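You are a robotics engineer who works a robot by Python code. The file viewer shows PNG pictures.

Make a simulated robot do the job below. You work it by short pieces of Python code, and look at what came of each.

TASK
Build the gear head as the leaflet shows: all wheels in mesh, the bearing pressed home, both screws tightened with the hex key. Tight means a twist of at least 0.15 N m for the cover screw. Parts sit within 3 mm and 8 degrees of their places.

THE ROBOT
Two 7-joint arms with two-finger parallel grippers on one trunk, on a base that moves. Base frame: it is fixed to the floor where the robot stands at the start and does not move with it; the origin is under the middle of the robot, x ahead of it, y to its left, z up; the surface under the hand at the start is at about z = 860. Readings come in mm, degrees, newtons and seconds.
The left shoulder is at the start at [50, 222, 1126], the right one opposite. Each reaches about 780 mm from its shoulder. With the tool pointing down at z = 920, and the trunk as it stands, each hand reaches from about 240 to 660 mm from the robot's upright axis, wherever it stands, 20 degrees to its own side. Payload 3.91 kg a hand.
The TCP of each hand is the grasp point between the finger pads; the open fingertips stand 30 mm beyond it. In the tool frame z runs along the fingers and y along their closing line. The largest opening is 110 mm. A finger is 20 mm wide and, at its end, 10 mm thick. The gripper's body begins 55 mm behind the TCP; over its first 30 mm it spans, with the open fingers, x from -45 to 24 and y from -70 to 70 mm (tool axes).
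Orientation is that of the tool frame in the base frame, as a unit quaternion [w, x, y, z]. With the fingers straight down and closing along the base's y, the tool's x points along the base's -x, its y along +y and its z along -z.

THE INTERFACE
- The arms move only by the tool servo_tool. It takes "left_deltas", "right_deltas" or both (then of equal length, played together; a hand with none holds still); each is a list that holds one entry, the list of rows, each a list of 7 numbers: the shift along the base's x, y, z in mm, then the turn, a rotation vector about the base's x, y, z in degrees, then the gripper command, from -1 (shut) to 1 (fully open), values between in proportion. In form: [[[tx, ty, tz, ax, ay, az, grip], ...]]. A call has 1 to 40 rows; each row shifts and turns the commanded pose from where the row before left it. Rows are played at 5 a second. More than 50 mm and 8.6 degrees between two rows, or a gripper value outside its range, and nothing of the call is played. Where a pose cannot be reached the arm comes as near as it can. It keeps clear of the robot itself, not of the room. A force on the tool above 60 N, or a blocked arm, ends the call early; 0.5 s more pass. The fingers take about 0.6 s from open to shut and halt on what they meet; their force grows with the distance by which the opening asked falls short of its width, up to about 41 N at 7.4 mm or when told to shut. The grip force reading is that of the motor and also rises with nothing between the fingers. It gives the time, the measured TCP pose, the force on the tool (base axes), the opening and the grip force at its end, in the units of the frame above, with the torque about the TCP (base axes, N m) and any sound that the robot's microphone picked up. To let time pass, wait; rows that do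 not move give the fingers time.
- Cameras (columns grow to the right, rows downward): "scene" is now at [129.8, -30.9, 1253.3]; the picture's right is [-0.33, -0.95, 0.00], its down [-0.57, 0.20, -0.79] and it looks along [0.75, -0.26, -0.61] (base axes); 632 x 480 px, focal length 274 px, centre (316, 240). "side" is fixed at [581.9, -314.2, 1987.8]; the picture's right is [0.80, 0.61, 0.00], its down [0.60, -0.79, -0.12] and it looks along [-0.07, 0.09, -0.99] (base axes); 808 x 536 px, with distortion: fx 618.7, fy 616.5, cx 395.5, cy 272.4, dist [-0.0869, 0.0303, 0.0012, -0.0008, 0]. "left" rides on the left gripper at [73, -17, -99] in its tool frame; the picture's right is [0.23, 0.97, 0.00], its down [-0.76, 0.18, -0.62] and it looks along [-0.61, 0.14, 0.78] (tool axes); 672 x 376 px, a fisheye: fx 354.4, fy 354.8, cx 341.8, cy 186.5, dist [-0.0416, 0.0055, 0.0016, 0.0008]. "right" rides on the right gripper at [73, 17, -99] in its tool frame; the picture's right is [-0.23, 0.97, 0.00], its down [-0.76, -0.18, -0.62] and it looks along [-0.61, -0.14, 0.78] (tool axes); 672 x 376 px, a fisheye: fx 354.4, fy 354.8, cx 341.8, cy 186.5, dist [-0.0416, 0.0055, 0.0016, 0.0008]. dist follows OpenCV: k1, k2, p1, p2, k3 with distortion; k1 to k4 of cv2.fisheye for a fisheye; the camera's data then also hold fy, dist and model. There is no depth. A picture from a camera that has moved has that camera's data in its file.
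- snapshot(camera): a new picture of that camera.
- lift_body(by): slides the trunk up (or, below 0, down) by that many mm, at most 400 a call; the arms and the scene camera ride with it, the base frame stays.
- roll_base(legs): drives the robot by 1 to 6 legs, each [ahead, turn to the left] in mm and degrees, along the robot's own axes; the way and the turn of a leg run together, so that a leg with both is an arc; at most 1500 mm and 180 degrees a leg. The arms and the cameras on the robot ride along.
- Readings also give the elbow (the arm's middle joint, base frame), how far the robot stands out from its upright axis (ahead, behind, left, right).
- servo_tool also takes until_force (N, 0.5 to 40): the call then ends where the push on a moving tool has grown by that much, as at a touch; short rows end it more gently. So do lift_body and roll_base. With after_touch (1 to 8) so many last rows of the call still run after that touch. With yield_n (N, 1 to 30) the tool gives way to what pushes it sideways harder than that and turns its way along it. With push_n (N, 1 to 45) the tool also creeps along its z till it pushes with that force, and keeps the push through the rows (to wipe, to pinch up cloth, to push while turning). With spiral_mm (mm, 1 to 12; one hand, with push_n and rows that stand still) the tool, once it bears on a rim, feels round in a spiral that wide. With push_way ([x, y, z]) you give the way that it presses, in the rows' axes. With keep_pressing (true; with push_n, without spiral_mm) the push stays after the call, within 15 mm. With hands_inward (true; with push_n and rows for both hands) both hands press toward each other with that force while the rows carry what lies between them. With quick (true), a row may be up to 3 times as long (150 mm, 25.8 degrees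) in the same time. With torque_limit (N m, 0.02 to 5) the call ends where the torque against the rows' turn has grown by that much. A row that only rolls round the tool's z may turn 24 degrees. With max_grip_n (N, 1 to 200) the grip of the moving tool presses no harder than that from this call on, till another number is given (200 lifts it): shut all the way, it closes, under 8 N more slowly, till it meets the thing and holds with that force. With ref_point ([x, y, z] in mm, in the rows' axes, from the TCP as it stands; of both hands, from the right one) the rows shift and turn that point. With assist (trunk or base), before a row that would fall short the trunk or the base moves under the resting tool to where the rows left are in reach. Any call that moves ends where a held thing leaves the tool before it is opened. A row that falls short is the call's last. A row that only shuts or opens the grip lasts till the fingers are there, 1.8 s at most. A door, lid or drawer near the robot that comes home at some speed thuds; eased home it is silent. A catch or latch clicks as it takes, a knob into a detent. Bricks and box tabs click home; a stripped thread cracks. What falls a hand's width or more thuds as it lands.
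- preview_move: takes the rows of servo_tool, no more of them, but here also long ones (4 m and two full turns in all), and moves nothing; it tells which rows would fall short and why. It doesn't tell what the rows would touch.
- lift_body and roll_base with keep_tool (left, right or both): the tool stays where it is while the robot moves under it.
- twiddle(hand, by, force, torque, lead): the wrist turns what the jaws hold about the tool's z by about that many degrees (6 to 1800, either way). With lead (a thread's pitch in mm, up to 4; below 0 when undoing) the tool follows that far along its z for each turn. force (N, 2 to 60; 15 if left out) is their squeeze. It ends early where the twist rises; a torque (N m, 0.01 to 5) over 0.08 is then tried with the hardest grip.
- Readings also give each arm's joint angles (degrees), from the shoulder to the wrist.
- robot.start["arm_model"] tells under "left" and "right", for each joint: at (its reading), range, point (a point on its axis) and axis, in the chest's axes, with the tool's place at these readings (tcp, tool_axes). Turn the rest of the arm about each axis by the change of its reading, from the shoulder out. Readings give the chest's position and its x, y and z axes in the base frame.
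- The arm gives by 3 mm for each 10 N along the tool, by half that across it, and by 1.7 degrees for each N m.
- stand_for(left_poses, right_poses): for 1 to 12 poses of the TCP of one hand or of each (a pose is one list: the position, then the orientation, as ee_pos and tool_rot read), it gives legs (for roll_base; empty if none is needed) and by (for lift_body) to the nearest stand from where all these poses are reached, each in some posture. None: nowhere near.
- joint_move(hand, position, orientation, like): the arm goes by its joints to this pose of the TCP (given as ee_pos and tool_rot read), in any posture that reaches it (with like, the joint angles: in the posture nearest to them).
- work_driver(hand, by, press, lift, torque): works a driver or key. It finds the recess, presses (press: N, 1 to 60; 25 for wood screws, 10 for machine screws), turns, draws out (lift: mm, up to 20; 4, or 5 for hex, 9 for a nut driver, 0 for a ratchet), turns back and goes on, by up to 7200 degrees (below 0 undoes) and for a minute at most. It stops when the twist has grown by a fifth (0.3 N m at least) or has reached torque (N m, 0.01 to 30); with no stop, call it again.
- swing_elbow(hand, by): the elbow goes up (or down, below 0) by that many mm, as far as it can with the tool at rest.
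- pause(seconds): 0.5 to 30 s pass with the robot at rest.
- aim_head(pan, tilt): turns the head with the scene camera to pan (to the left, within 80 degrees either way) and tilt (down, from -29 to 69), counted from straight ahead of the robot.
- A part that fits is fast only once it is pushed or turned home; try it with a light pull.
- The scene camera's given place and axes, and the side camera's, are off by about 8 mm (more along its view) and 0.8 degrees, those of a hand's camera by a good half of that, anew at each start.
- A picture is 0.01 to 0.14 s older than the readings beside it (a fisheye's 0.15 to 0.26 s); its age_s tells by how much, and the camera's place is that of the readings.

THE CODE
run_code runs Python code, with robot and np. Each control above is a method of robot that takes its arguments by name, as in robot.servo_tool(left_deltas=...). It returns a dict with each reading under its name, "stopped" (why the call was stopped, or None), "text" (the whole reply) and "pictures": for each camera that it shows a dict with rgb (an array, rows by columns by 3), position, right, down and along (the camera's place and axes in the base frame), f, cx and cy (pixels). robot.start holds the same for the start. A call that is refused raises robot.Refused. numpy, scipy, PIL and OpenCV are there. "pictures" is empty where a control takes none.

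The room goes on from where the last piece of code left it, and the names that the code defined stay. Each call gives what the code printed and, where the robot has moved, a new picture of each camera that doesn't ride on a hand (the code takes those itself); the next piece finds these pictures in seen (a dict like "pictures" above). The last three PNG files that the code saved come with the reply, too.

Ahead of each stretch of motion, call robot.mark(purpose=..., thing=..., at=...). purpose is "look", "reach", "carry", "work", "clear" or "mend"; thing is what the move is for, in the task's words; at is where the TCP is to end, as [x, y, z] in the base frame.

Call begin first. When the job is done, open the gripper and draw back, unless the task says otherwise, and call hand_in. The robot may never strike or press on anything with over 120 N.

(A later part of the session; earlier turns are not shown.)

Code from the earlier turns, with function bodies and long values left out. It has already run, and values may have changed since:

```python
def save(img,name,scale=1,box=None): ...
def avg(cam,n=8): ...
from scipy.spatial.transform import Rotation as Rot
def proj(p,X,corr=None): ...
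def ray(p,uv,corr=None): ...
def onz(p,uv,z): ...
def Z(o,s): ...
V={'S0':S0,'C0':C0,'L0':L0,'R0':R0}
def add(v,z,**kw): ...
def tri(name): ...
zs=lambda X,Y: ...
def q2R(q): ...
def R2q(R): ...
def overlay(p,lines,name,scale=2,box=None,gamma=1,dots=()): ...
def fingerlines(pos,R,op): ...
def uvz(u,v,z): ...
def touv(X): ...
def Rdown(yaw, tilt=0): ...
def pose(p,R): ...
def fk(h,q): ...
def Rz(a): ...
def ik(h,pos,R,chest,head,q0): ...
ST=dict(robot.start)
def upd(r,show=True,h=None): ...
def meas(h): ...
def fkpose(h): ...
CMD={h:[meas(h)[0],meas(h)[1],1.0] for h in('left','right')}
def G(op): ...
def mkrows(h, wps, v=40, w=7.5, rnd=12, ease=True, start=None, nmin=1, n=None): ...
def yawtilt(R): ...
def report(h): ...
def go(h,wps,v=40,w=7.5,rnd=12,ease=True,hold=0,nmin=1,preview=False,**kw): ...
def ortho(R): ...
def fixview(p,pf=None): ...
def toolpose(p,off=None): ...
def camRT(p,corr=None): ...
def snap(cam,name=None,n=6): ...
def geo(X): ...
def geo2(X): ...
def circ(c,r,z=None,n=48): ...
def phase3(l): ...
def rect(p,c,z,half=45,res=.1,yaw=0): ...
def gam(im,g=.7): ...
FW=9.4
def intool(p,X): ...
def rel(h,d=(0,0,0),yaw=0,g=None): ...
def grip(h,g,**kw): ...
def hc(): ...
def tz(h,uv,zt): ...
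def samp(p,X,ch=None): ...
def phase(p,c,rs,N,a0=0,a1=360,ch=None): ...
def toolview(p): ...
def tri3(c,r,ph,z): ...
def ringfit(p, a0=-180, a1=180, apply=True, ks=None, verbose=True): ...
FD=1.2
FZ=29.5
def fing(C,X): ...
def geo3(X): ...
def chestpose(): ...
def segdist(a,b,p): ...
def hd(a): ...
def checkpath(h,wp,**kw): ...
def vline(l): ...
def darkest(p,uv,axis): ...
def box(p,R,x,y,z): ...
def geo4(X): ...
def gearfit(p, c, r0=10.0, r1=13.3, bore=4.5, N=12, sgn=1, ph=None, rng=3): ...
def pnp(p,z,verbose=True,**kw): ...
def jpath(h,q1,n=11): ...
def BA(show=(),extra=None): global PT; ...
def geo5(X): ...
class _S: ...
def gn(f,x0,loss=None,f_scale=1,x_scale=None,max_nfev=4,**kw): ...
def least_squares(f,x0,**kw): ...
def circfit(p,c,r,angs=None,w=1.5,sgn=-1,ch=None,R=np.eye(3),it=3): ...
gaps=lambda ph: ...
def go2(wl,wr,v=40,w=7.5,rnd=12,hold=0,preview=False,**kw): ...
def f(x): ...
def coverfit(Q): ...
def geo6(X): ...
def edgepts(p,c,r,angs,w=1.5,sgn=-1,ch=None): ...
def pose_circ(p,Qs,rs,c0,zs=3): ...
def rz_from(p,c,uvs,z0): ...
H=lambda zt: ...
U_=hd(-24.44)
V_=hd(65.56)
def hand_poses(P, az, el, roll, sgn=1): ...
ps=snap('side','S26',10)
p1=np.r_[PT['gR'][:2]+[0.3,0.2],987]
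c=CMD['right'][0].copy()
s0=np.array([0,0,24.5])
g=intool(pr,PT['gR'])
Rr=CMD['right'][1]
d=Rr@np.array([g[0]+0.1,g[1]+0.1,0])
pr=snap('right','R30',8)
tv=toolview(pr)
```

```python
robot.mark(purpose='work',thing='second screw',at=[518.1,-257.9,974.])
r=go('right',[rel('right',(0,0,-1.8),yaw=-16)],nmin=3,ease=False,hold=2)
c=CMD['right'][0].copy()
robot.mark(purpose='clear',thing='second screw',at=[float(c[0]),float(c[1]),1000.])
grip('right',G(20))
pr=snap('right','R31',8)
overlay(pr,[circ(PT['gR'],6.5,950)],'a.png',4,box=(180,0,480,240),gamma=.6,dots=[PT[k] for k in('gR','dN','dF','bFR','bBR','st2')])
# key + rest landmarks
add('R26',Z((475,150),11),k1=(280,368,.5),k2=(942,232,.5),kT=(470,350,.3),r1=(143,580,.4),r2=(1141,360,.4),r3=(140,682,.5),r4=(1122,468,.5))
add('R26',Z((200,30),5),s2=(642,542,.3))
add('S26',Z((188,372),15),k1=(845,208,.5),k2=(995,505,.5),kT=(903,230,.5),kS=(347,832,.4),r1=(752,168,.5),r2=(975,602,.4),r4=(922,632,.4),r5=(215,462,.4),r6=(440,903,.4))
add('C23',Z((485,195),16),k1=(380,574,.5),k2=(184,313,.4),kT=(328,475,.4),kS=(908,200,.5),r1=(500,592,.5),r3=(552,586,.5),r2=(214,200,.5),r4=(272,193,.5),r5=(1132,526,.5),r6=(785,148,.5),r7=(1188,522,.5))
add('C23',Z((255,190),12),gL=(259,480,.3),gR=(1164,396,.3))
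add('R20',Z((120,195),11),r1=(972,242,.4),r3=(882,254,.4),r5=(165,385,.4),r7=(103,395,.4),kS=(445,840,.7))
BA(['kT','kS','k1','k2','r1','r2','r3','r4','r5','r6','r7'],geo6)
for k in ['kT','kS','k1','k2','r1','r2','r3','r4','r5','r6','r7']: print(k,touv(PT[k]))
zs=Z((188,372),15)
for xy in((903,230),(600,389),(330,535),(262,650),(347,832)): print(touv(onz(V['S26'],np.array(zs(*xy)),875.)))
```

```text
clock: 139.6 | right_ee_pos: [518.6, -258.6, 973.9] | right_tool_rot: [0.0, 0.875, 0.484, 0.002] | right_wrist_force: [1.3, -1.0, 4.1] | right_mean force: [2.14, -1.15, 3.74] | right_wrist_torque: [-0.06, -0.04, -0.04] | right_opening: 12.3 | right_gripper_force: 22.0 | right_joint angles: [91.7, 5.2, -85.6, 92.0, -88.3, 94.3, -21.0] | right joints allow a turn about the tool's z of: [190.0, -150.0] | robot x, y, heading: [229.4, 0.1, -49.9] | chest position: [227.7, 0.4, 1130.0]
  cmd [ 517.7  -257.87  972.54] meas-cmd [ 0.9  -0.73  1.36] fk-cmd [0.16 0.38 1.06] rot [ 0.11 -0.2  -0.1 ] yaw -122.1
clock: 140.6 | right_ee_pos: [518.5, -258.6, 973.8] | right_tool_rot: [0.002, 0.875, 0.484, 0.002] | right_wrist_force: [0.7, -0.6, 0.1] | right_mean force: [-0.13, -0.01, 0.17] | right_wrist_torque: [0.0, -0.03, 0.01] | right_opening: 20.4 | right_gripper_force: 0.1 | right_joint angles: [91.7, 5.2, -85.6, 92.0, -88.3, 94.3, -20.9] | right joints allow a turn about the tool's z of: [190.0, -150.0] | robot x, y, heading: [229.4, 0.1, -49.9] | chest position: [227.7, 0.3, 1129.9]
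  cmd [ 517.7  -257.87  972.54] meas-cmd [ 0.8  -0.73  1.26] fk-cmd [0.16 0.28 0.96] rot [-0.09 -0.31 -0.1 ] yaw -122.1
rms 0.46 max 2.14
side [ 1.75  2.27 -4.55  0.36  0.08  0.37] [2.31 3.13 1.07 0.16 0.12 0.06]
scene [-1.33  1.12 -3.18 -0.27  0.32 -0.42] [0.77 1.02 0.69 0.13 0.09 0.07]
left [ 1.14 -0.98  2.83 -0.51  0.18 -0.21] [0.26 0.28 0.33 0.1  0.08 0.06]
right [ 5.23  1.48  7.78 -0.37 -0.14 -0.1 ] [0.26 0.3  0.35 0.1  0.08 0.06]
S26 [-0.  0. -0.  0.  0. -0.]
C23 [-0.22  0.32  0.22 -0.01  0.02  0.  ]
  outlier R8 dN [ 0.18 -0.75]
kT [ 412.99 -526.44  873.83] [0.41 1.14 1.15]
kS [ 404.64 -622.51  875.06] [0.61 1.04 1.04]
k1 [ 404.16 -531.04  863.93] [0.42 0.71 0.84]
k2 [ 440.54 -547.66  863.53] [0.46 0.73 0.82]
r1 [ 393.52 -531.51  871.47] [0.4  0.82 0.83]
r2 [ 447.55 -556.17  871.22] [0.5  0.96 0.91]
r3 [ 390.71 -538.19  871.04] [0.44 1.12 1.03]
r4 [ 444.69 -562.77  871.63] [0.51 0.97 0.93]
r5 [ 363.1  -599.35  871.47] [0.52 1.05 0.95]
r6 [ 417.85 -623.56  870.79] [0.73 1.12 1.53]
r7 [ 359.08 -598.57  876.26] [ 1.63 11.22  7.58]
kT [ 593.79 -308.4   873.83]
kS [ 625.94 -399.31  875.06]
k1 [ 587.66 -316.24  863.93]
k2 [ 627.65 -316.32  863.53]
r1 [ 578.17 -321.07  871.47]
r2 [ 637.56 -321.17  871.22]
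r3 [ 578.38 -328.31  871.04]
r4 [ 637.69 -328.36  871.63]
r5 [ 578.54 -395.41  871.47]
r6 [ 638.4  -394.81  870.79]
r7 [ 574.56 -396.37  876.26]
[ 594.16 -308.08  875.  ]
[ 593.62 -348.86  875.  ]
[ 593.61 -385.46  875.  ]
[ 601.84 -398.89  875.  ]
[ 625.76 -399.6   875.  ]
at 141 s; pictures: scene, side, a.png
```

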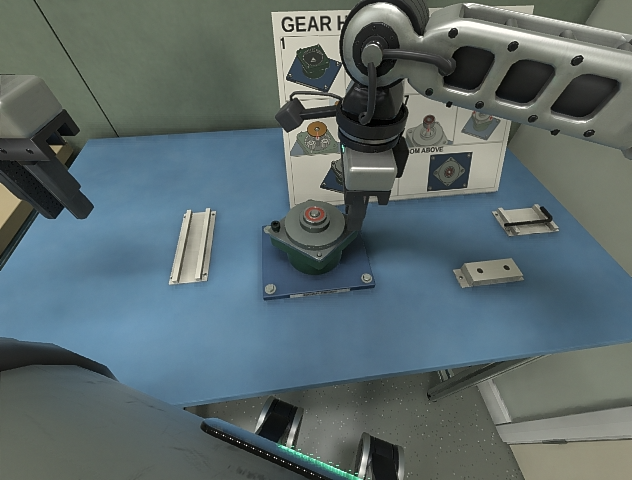

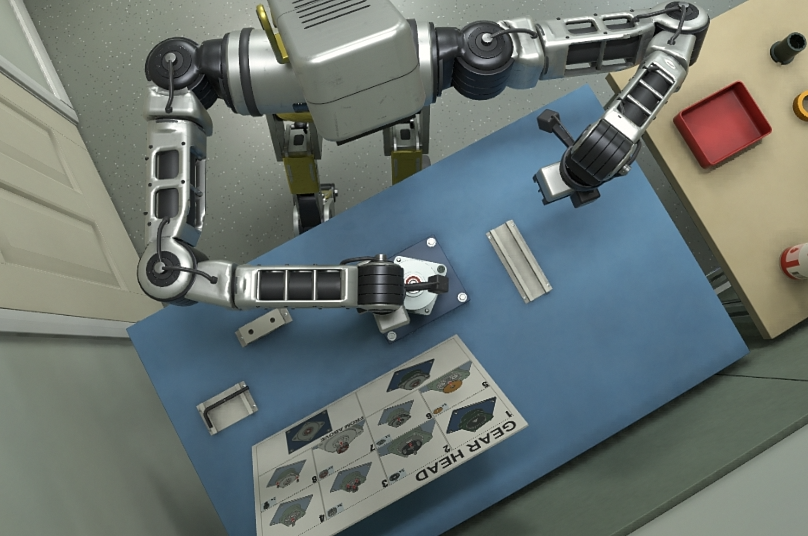

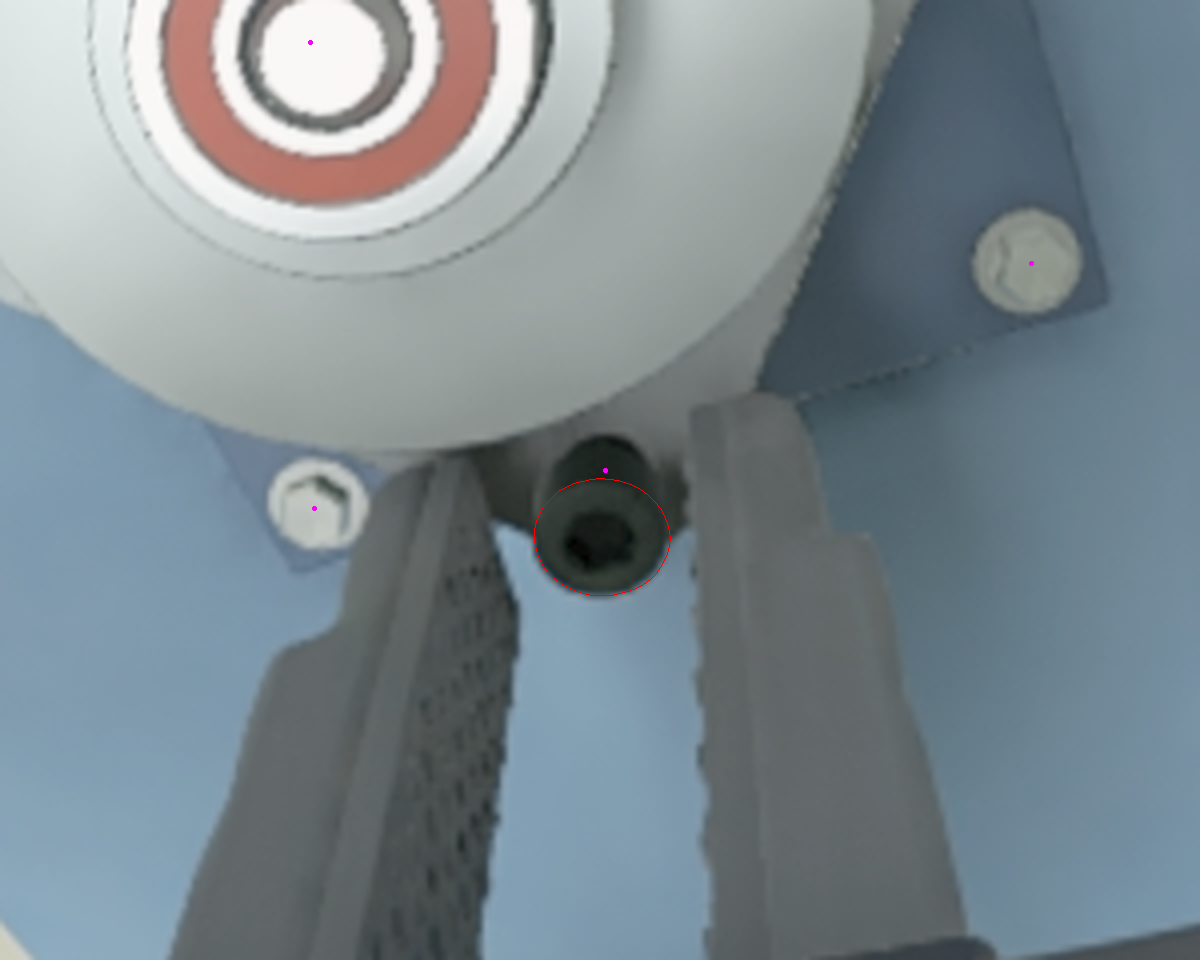

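```python
ch,he=chestpose()
qR=np.array(ST['right_joint angles']); qL=np.array(ST['left_joint angles'])
KZ=22.5; SR=32.5; SL=85.
def hp(P,az=-114.44,el=60):
    a=hd(az)*np.cos(np.radians(el))-np.array([0,0,1])*np.sin(np.radians(el))
    zr=-hd(az)*np.sin(np.radians(el))-np.array([0,0,1])*np.cos(np.radians(el))
    Rr=np.c_[-a,np.cross(zr,-a),zr]; Rl=np.c_[np.cross(zr,a),zr,a]
    return (P-KZ*zr,Rr),(P-a*(SL-SR),Rl),a,zr
pk=uvz(593.8,-308.3-SR,874.3+KZ)
for uv,el in(((530,-130,990),60),((530,-120,990),50),((520,-120,1000),65)):
    (hr,HRr),(hl,HRl),ka,kz=hp(uvz(*uv),el=el)
    q,e,pts=ik('right',hr,HRr,ch,he,qR); q2,e2,pts2=ik('left',hl,HRl,ch,he,qL)
    print(uv,el,q.round(0),round(e),touv(pts[3]).round(0),q2.round(0),round(e2),touv(pts2[3]).round(0))
for k in('gR','gL'): print(k,ik('left',np.r_[PT[k][:2],1041],Rdown(-24),ch,he,qL)[0].round(0))
(hr,HRr),(hl,HRl),ka,kz=hp(uvz(530,-125,990),el=55)
def longrows(h,wps):
    p,R,g=CMD[h]; rows=[]
    for P_,R_,g_ in wps:
        rows.append([float(x) for x in np.r_[P_-p,np.degrees(Rot.from_matrix(R_@R.T).as_rotvec()),g_]]); p,R=P_,R_
    return rows
cl=CMD['left']; c=CMD['right']
wr=[(c[0]+[0,0,25],c[1],G(20)),(uvz(585,-200,985),Rdown(-210),G(20)),(pk+[0,0,35],Rdown(65.56),G(20)),(pk,Rdown(65.56),G(20)),(pk+[0,0,35],Rdown(65.56),G(7)),(uvz(560,-240,980),Rdown(155),G(7)),(hr,HRr,G(7)),(hr,HRr,G(7))]
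wl=[(cl[0],cl[1],cl[2])]*6+[(hl-ka*60,HRl,G(22)),(hl,HRl,G(22))]
print(robot.preview_move(left_deltas=[longrows('left',wl)],right_deltas=[longrows('right',wr)])['text'])
```

```text
(530, -130, 990) 60 [ 59.  42. -53.  97. -56.  83. -66.] 0 [ 261. -385. 1020.] [ 88.  24. -74. 116.  81. -78. 118.] 0 [ 645.  246. 1127.]
(530, -120, 990) 50 [ 66.  42. -59. 101. -61.  82. -59.] 0 [ 274. -389. 1045.] [ 80.  31. -70. 126.  73. -72. 119.] 0 [ 643.  287. 1091.]
(520, -120, 1000) 65 [ 55.  42. -49.  99. -53.  82. -66.] 0 [ 252. -383. 1008.] [ 93.  22. -75. 115.  87. -81. 120.] 0 [ 643.  234. 1151.]
gR [  99.   26.  -81.  105.  102. -100.  107.]
gL [  99.   47.  -78.  124.  105. -102.  105.]
every row is in reach
at 141 s; pictures: scene, side
```

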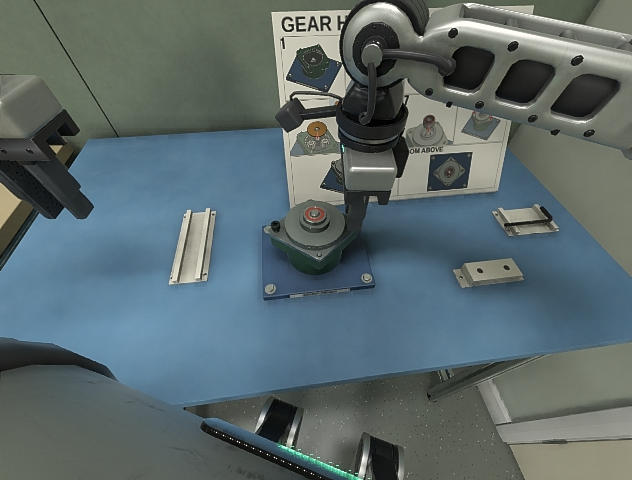

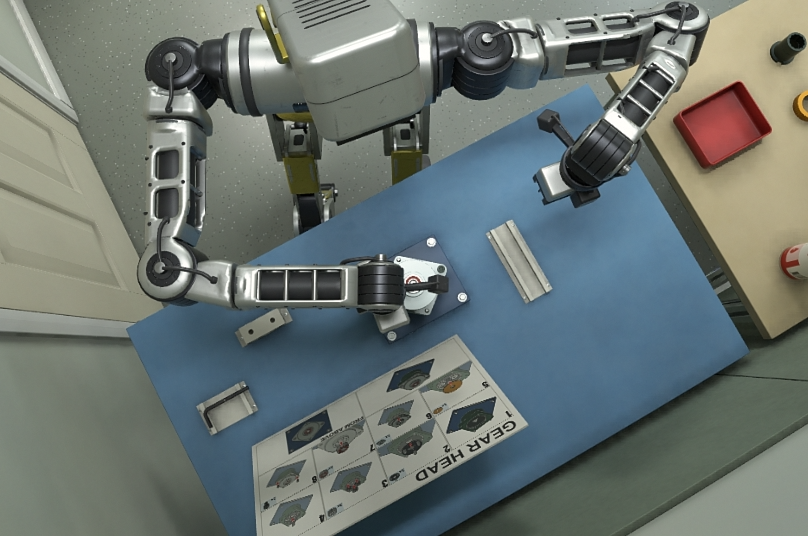

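```python
c=CMD['right'][0].copy(); R0_=CMD['right'][1]
robot.mark(purpose='reach',thing='hex key',at=[float(x) for x in pk])
go('right',[(c+[0,0,26],None,None),(uvz(582,-185,990),Rdown(-210),G(22)),(pk+[0,0,45],Rdown(65.56),None),(pk+[0,0,14],None,None)],v=32,w=8.2,rnd=5,hold=2)
pr=snap('right','R32',8)
def keyline(T,a,b):  # T tip, a: bend->tip, b: short arm direction
    pts=[T,T-a*81]+[T-a*(81+10*np.sin(t))+b*(10-10*np.cos(t)) for t in np.linspace(0,np.pi/2,7)]+[T-a*91+b*32]
    return np.array(pts)
KT0=uvz(593.8,-308.3,874.3)
overlay(pr,[keyline(KT0,V_,U_)],'a.png',4,box=(170,0,470,240),gamma=.6,dots=[PT[k] for k in('k1','k2','r1','r2','r3','r4','r5','r6')])
```

```text
clock: 146.1 | right_ee_pos: [402.3, -554.7, 912.0] | right_tool_rot: [0.0, -0.541, 0.841, -0.001] | right_wrist_force: [0.0, 0.7, -0.1] | right_mean force: [0.07, -0.05, -0.05] | right_wrist_torque: [-0.04, 0.0, -0.02] | right_opening: 20.4 | right_gripper_force: 0.0 | right_joint angles: [85.5, 37.2, -88.2, 75.7, -93.5, 88.1, 102.9] | right joints allow a turn about the tool's z of: [70.0, -270.0] | robot x, y, heading: [229.4, 0.1, -49.9] | chest position: [227.7, 0.4, 1129.9]
  cmd [ 399.59 -555.94  910.8 ] meas-cmd [2.71 1.24 1.2 ] fk-cmd [1.79 1.4  0.21] rot [-0.1  -0.06 -0.06] yaw 65.5
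at 146 s; pictures: scene, side, a.png
```

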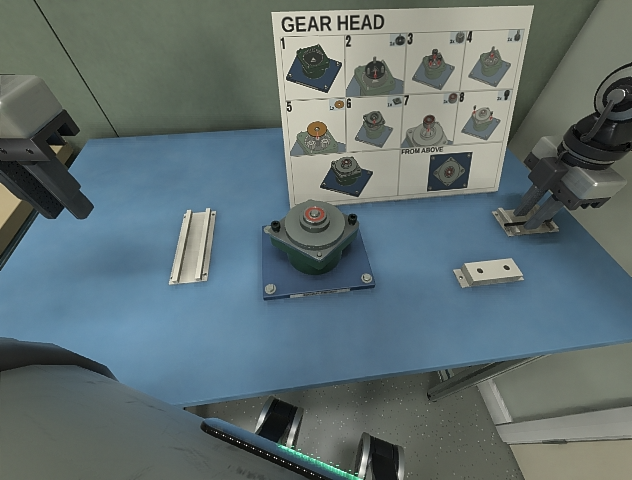

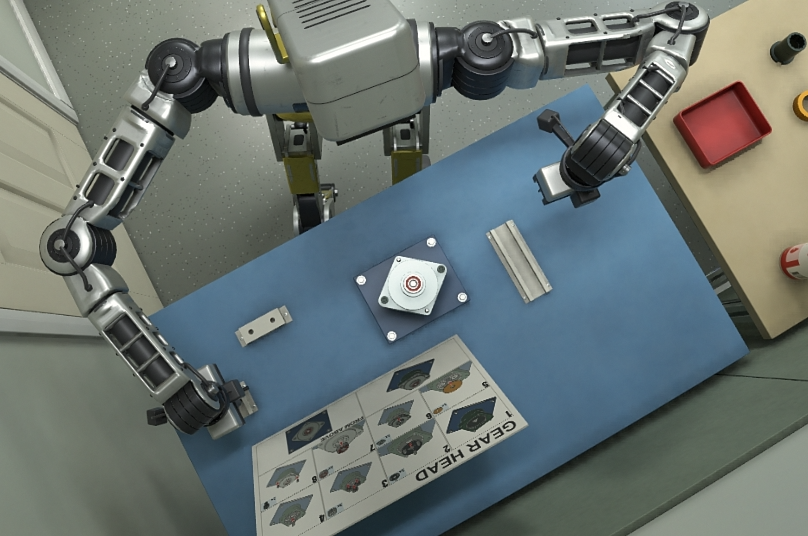

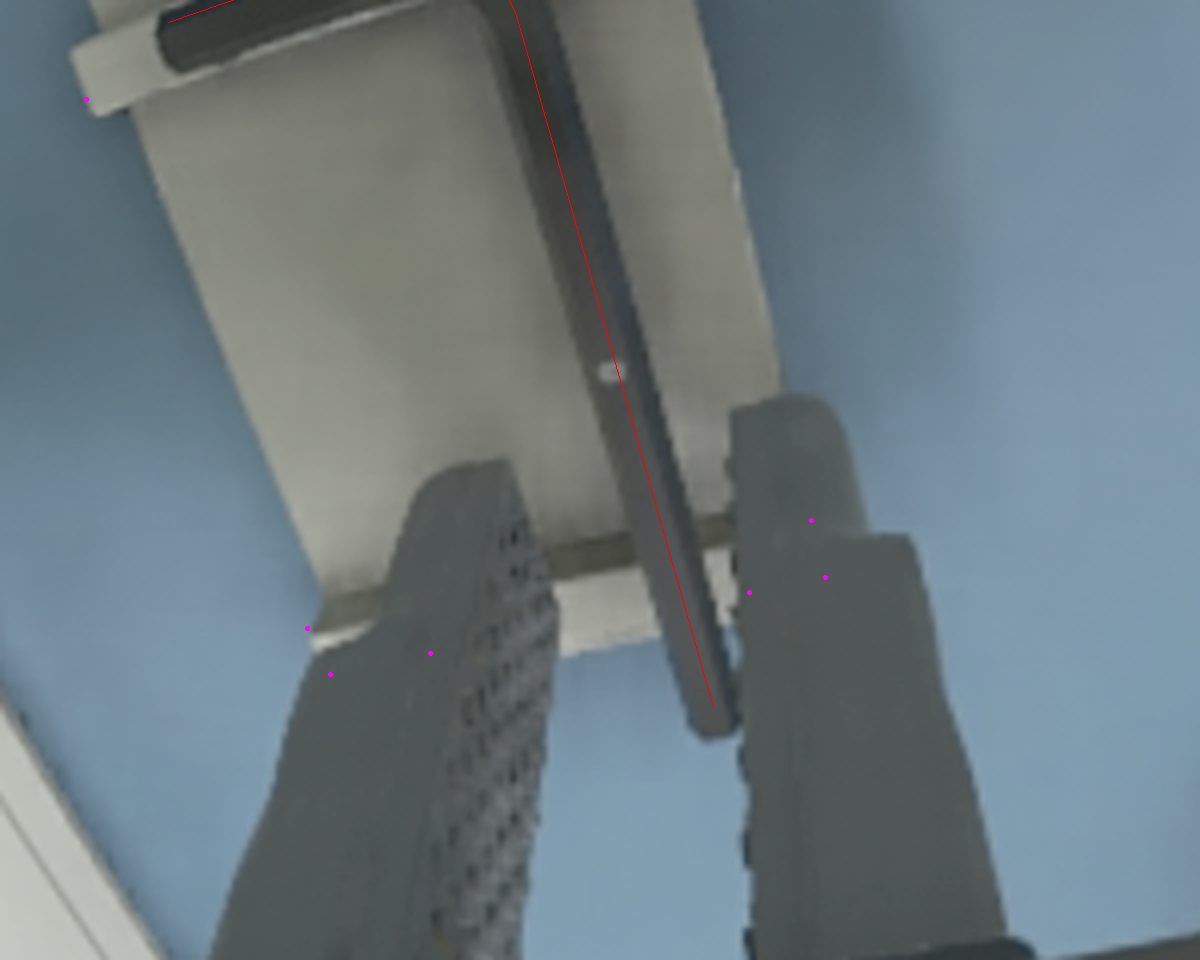

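```python
z_=Z((170,0),4)
add('R32',z_,r6=(95,117,.4),r4=(305,637,.5),kT=(713,722,.6),kS=(166,41,.6),kM=(612,372,.3))
add('S26',Z((188,372),15),kM=(548,420,.4)); add('R20',Z((120,195),11),kM=(643,535,.5))
BA(['kT','kS','kM','r4','r6'],geo6)
for k in ['kT','kS','kM','r4','r6']: print(k,touv(PT[k]),intool(pr,PT[k]))
for xy in((540,80),(618,372),(712,715)):
    X=onz(pr,np.array(z_(*xy)),874.3); print(touv(X),intool(pr,X))
print(toolpose(pr)[0]-CMD['right'][0])
```

```text
rms 0.47 max 2.15
side [ 0.85  2.45 -3.87  0.38  0.13  0.37] [2.25 3.11 1.01 0.16 0.12 0.06]
scene [-1.31  1.13 -3.04 -0.27  0.31 -0.44] [0.77 1.01 0.69 0.13 0.09 0.07]
left [ 1.13 -0.99  2.81 -0.51  0.19 -0.21] [0.26 0.28 0.33 0.1  0.08 0.06]
right [ 5.21  1.4   7.69 -0.39 -0.11 -0.13] [0.26 0.29 0.34 0.1  0.08 0.06]
C23 [-0.19  0.3   0.22 -0.02  0.02  0.  ]
R32 [-0.67 -0.59 -0.16 -0.01  0.    0.01]
  outlier R8 dN [ 0.19 -0.75]
kT [ 413.21 -525.61  874.6 ] [0.34 0.46 0.53]
kS [ 404.75 -621.74  875.51] [0.47 0.56 0.82]
kM [ 393.54 -568.06  878.72] [0.38 0.45 0.64]
r4 [ 444.94 -562.68  871.66] [0.41 0.47 0.56]
r6 [ 417.57 -622.09  871.3 ] [0.53 0.55 0.94]
kT [ 593.65 -307.55  874.6 ] [-32.22   0.37  36.43]
kS [ 625.72 -398.57  875.51] [ 58.78 -31.73  35.79]
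kM [ 593.31 -354.33  878.72] [14.57  0.68 32.42]
r4 [ 637.87 -328.17  871.66] [-11.63 -43.86  39.52]
r6 [ 637.54 -393.58  871.3 ] [ 53.79 -43.54  40.02]
[ 592.94 -383.46  874.3 ] [43.69  1.06 36.9 ]
[ 593.44 -352.37  874.3 ] [12.59  0.56 36.83]
[ 593.75 -308.26  874.3 ] [-31.52   0.26  36.74]
[0.57 0.95 0.31]
at 146 s; pictures: none, as the robot has not moved
```

```python
Rr=CMD['right'][1]
go('right',[rel('right',Rr@np.array([0.3,0.55,14.2]),yaw=-0.6,g=G(14))],v=8,hold=1)
KPICK=[CMD['right'][0].copy(),CMD['right'][1].copy()]
grip('right',-1,max_grip_n=25)
pr=snap('right','R33',8)
tv=toolview(pr)
overlay(tv,[keyline(np.array([-32.5,0,22.4]),np.array([-1.,0,0]),np.array([0,-1.,0]))],'a.png',4,box=(170,0,470,240),gamma=.6)
```

```text
clock: 147.1 | right_ee_pos: [400.4, -556.1, 897.3] | right_tool_rot: [-0.002, -0.538, 0.843, 0.003] | right_wrist_force: [-0.3, 0.2, 0.5] | right_wrist_torque: [0.04, -0.02, 0.02] | right_opening: 14.3 | right_gripper_force: 0.0 | right_joint angles: [85.0, 37.0, -90.2, 74.8, -93.1, 86.2, 102.9] | right joints allow a turn about the tool's z of: [70.0, -270.0] | robot x, y, heading: [229.4, 0.1, -49.9] | chest position: [227.7, 0.3, 1130.2]
  cmd [ 398.97 -555.99  896.6 ] meas-cmd [ 1.43 -0.11  0.7 ] fk-cmd [ 0.46 -0.17 -0.03] rot [0.17 0.38 0.13] yaw 65.09
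clock: 148.3 | right_ee_pos: [400.4, -556.2, 897.5] | right_tool_rot: [-0.003, -0.538, 0.843, 0.002] | right_wrist_force: [-0.3, -1.4, 0.1] | right_mean force: [-0.16, 0.11, 0.22] | right_wrist_torque: [-0.03, -0.02, -0.01] | right_opening: 5.6 | right_gripper_force: 25.2 | right_joint angles: [85.0, 37.0, -90.2, 74.8, -93.1, 86.2, 102.9] | right joints allow a turn about the tool's z of: [70.0, -270.0] | robot x, y, heading: [229.4, 0.1, -49.9] | chest position: [227.7, 0.3, 1130.2]
  cmd [ 398.97 -555.99  896.6 ] meas-cmd [ 1.43 -0.21  0.9 ] fk-cmd [ 0.46 -0.17 -0.03] rot [0.01 0.41 0.13] yaw 65.09
at 148 s; pictures: scene, side, a.png
```

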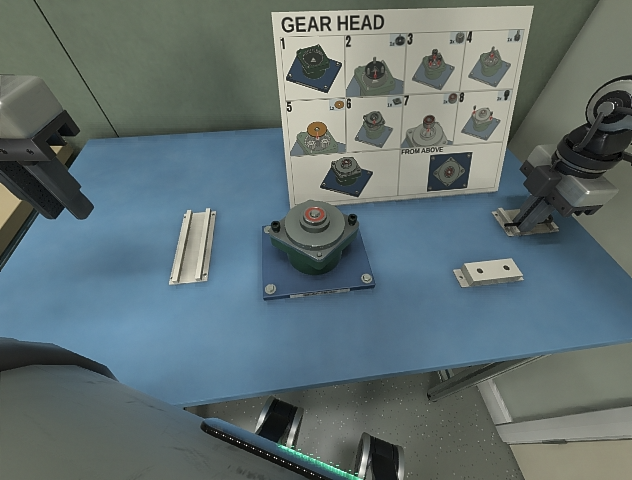

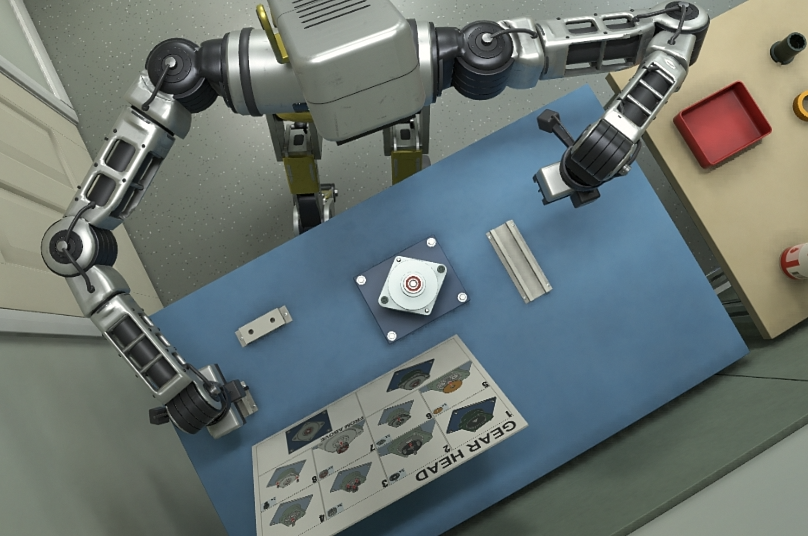

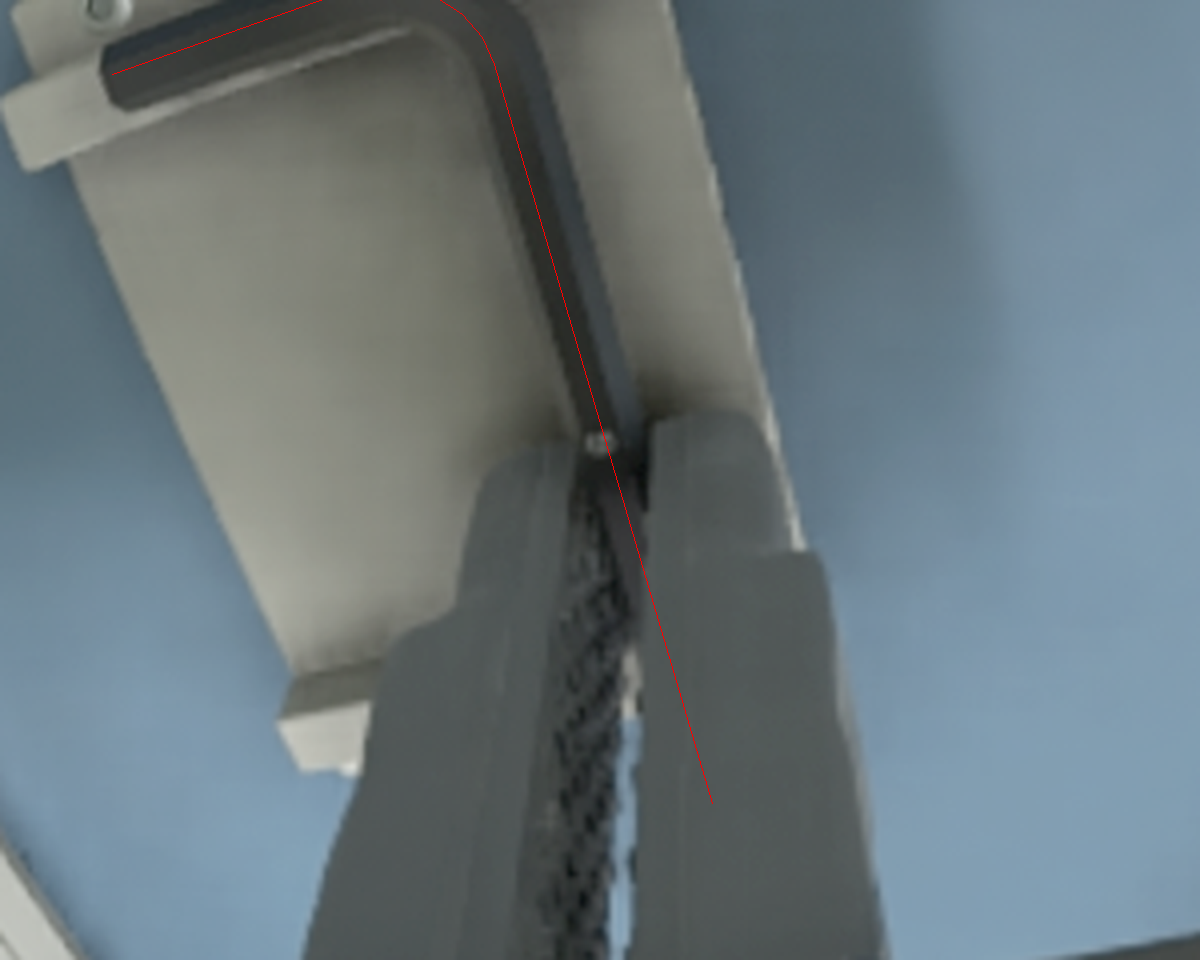

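```python
add('R33',z_,r6=(28,172,.4),r4=(277,722,.4),r2=(301,772,.4),kS=(110,79,.5),kM=(600,442,.3))
c=CMD['right'][0].copy()
robot.mark(purpose='carry',thing='hex key',at=[float(x) for x in hr])
wr=[(c+[0,0,35],None,None),(uvz(562,-240,975),Rdown(155,0),None),(hr,HRr,None)]
pre=hl-ka*60
wl=[(uvz(550,130,1085),Rot.from_rotvec(0.45*Rot.from_matrix(HRl@CMD['left'][1].T).as_rotvec()).as_matrix()@CMD['left'][1],G(22)),(pre,HRl,G(22))]
if go2(wl,wr,v=30,w=8.2,rnd=6,preview=True):
    go2(wl,wr,v=30,w=8.2,rnd=6,hold=2)
pr=snap('right','R34',8); pl=snap('left','L40',8)
KR=keyline(np.array([-32.5,0,22.4]),np.array([-1.,0,0]),np.array([0,-1.,0]))
def tobase(p,X):
    t,R=toolpose(p); return np.array(X)@R.T+t
overlay(toolview(pr),[KR],'a.png',2,gamma=.6)
overlay(pl,[tobase(pr,KR)],'b.png',2,gamma=.6)
print(intool(pl,tobase(pr,KR))[[0,1,-1]])
```

```text
27 every row is in reach
clock: 154.3 | left_ee_pos: [456.1, -275.0, 1082.6] | left_tool_rot: [-0.064, 0.201, 0.932, -0.295] | left_wrist_force: [-0.3, 0.3, 0.4] | left_mean force: [-0.06, 0.19, 0.34] | left_wrist_torque: [-0.02, 0.0, 0.01] | left_opening: 22.2 | left_gripper_force: 0.0 | left_joint angles: [96.1, 34.6, -73.2, 124.4, 89.6, -72.6, 118.6] | right_ee_pos: [423.8, -350.4, 1003.6] | right_tool_rot: [-0.25, 0.746, 0.478, 0.389] | right_wrist_force: [0.7, -0.4, -0.3] | right_mean force: [0.05, 0.0, -0.67] | right_wrist_torque: [0.02, -0.02, 0.01] | right_opening: 5.6 | right_gripper_force: 25.4 | right_joint angles: [68.0, 44.5, -63.6, 99.1, -54.2, 78.2, -65.4] | left joints allow a turn about the tool's z of: [290.0, -50.0] | right joints allow a turn about the tool's z of: [280.0, -110.0] | robot x, y, heading: [229.4, 0.1, -49.9] | chest position: [227.7, 0.3, 1130.1]
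  cmd [ 457.49 -274.34 1082.15] meas-cmd [-1.39 -0.66  0.45] fk-cmd [-1.45 -1.04 -1.75] rot [-0.11  0.09  0.09] yaw -24.32
  cmd [ 423.17 -349.86 1002.91] meas-cmd [ 0.63 -0.54  0.69] fk-cmd [-0.35 -0.08  0.16] rot [ 0.14  0.01 -0.23] yaw -114.67
[[ -0.79   0.69 142.99]
 [ -1.04   0.53  61.99]
 [ 30.93   0.62  51.9 ]]
at 154 s; pictures: scene, side, a.png, b.png
```

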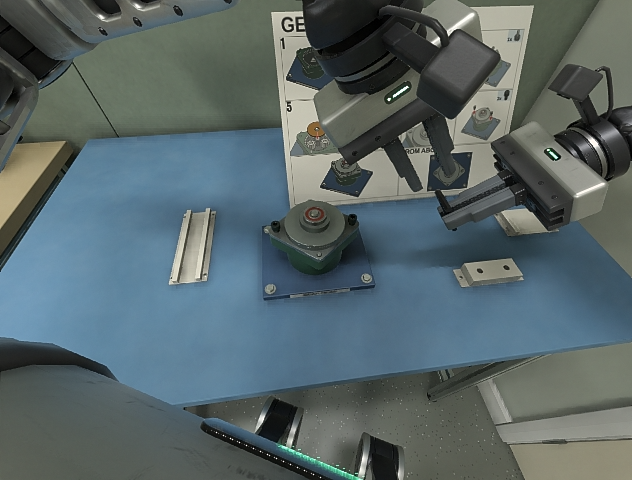

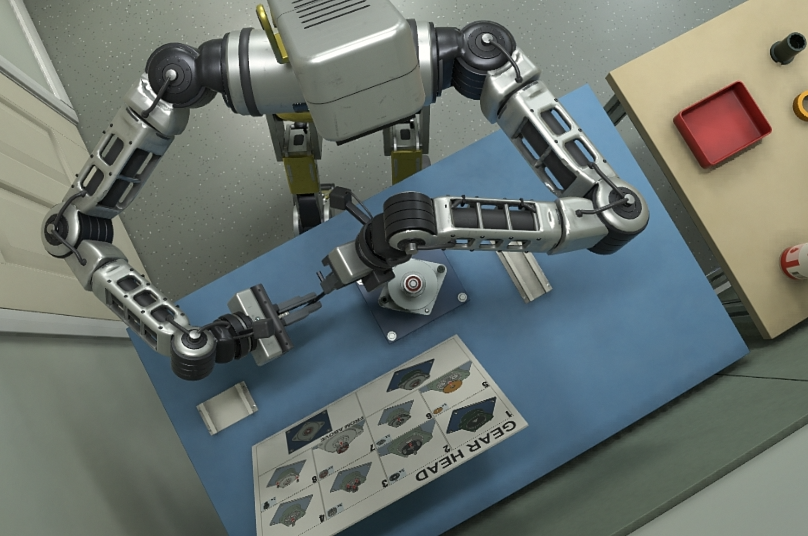

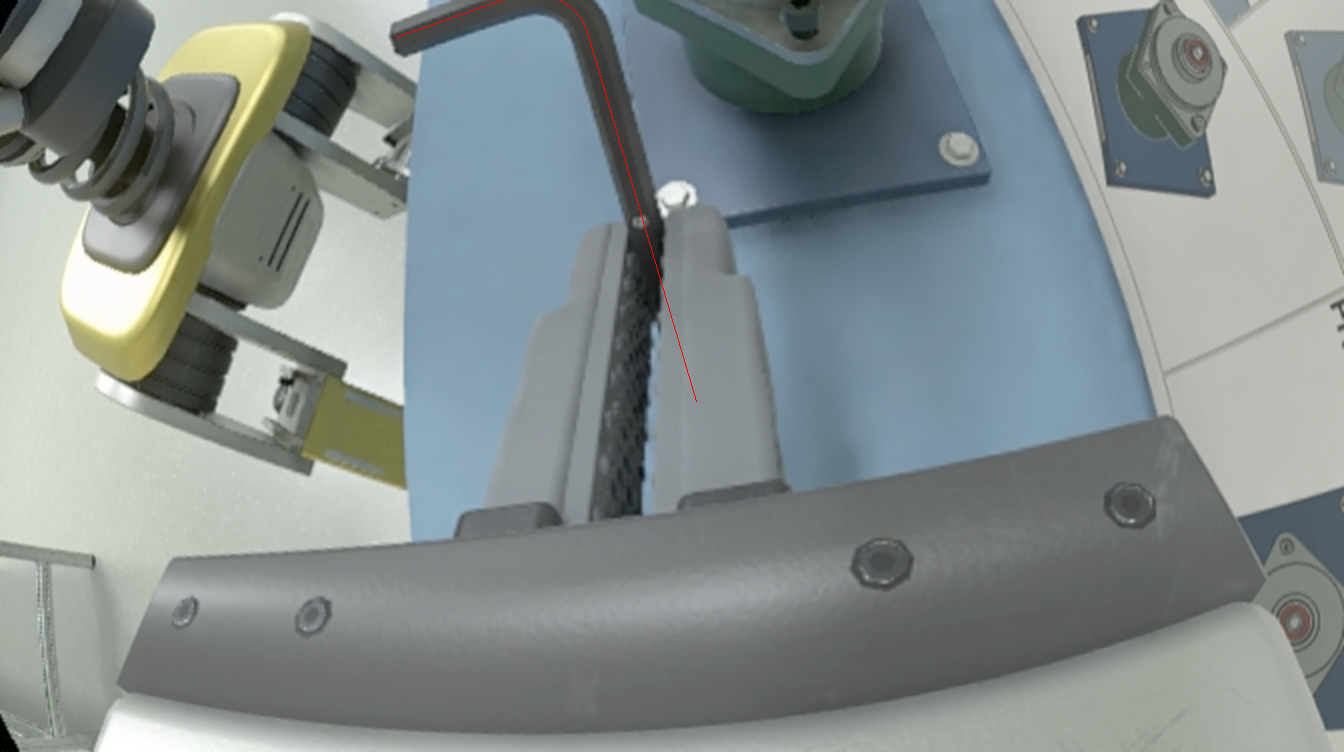

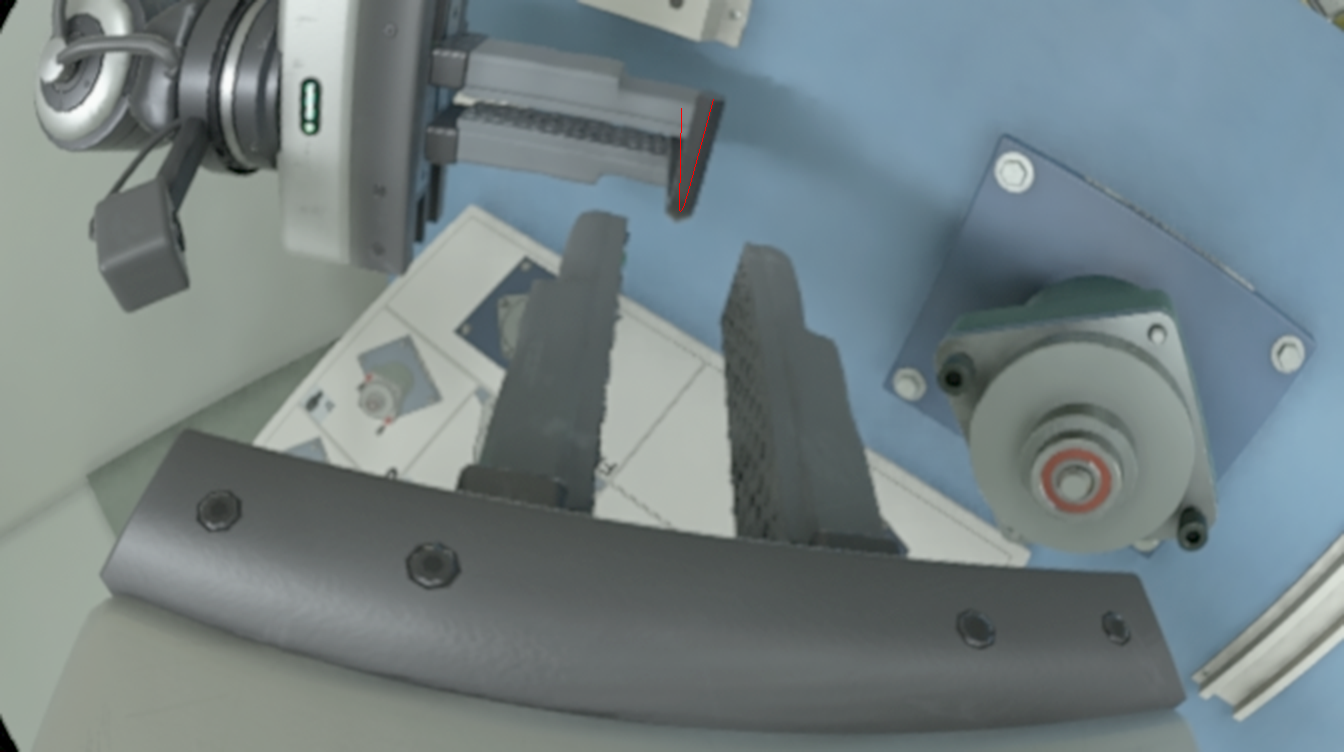

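```python
overlay(pr,[],'c.png',9,box=(530,0,630,105),gamma=.8)
Rl=CMD['left'][1]; tgt=CMD['left'][0]+Rl@np.array([-0.95,0.5,57.5])
robot.mark(purpose='reach',thing='hex key',at=[float(x) for x in tgt])
go('left',[(tgt,None,G(16))],v=16,hold=2)
pr=snap('right','R35',8); pl=snap('left','L41',8)
def fingers(p):
    L=[]
    for s in(-1,1):
        y=s*(p['op']+FD)/2
        L.append([[-12,y,0],[-FW,y,FZ],[FW,y,FZ],[12,y,0]])
    return L
pl['op']=ST['left_opening']; pr['op']=ST['right_opening']
overlay(pr,[tobase(pr,KR)]+[tobase(pl,l) for l in fingers(pl)],'a.png',5,box=(180,0,420,160),gamma=.6)
overlay(pl,[tobase(pr,KR)]+[tobase(pr,l) for l in fingers(pr)],'b.png',5,box=(220,40,460,220),gamma=.6)
print(intool(pl,tobase(pr,KR))[[0,1,-1]])
```

```text
clock: 156.0 | left_ee_pos: [443.7, -305.9, 1034.2] | left_tool_rot: [-0.063, 0.204, 0.932, -0.294] | left_wrist_force: [-0.1, -0.5, 1.1] | left_mean force: [-0.41, 0.12, 0.32] | left_wrist_torque: [0.01, 0.01, -0.02] | left_opening: 16.3 | left_gripper_force: 0.1 | left_joint angles: [90.8, 29.6, -78.6, 121.5, 80.1, -68.8, 119.8] | left joints allow a turn about the tool's z of: [290.0, -50.0] | robot x, y, heading: [229.4, 0.1, -49.9] | chest position: [227.7, 0.4, 1130.1]
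  cmd [ 444.88 -304.38 1034.77] meas-cmd [-1.18 -1.52 -0.57] fk-cmd [-1.32 -0.06 -1.98] rot [-0.05 -0.14 -0.21] yaw -24.75
[[ 0.43 -0.05 85.33]
 [ 0.12 -0.21  4.33]
 [32.08 -0.18 -5.79]]
at 156 s; pictures: scene, side, c.png, a.png, b.png
```

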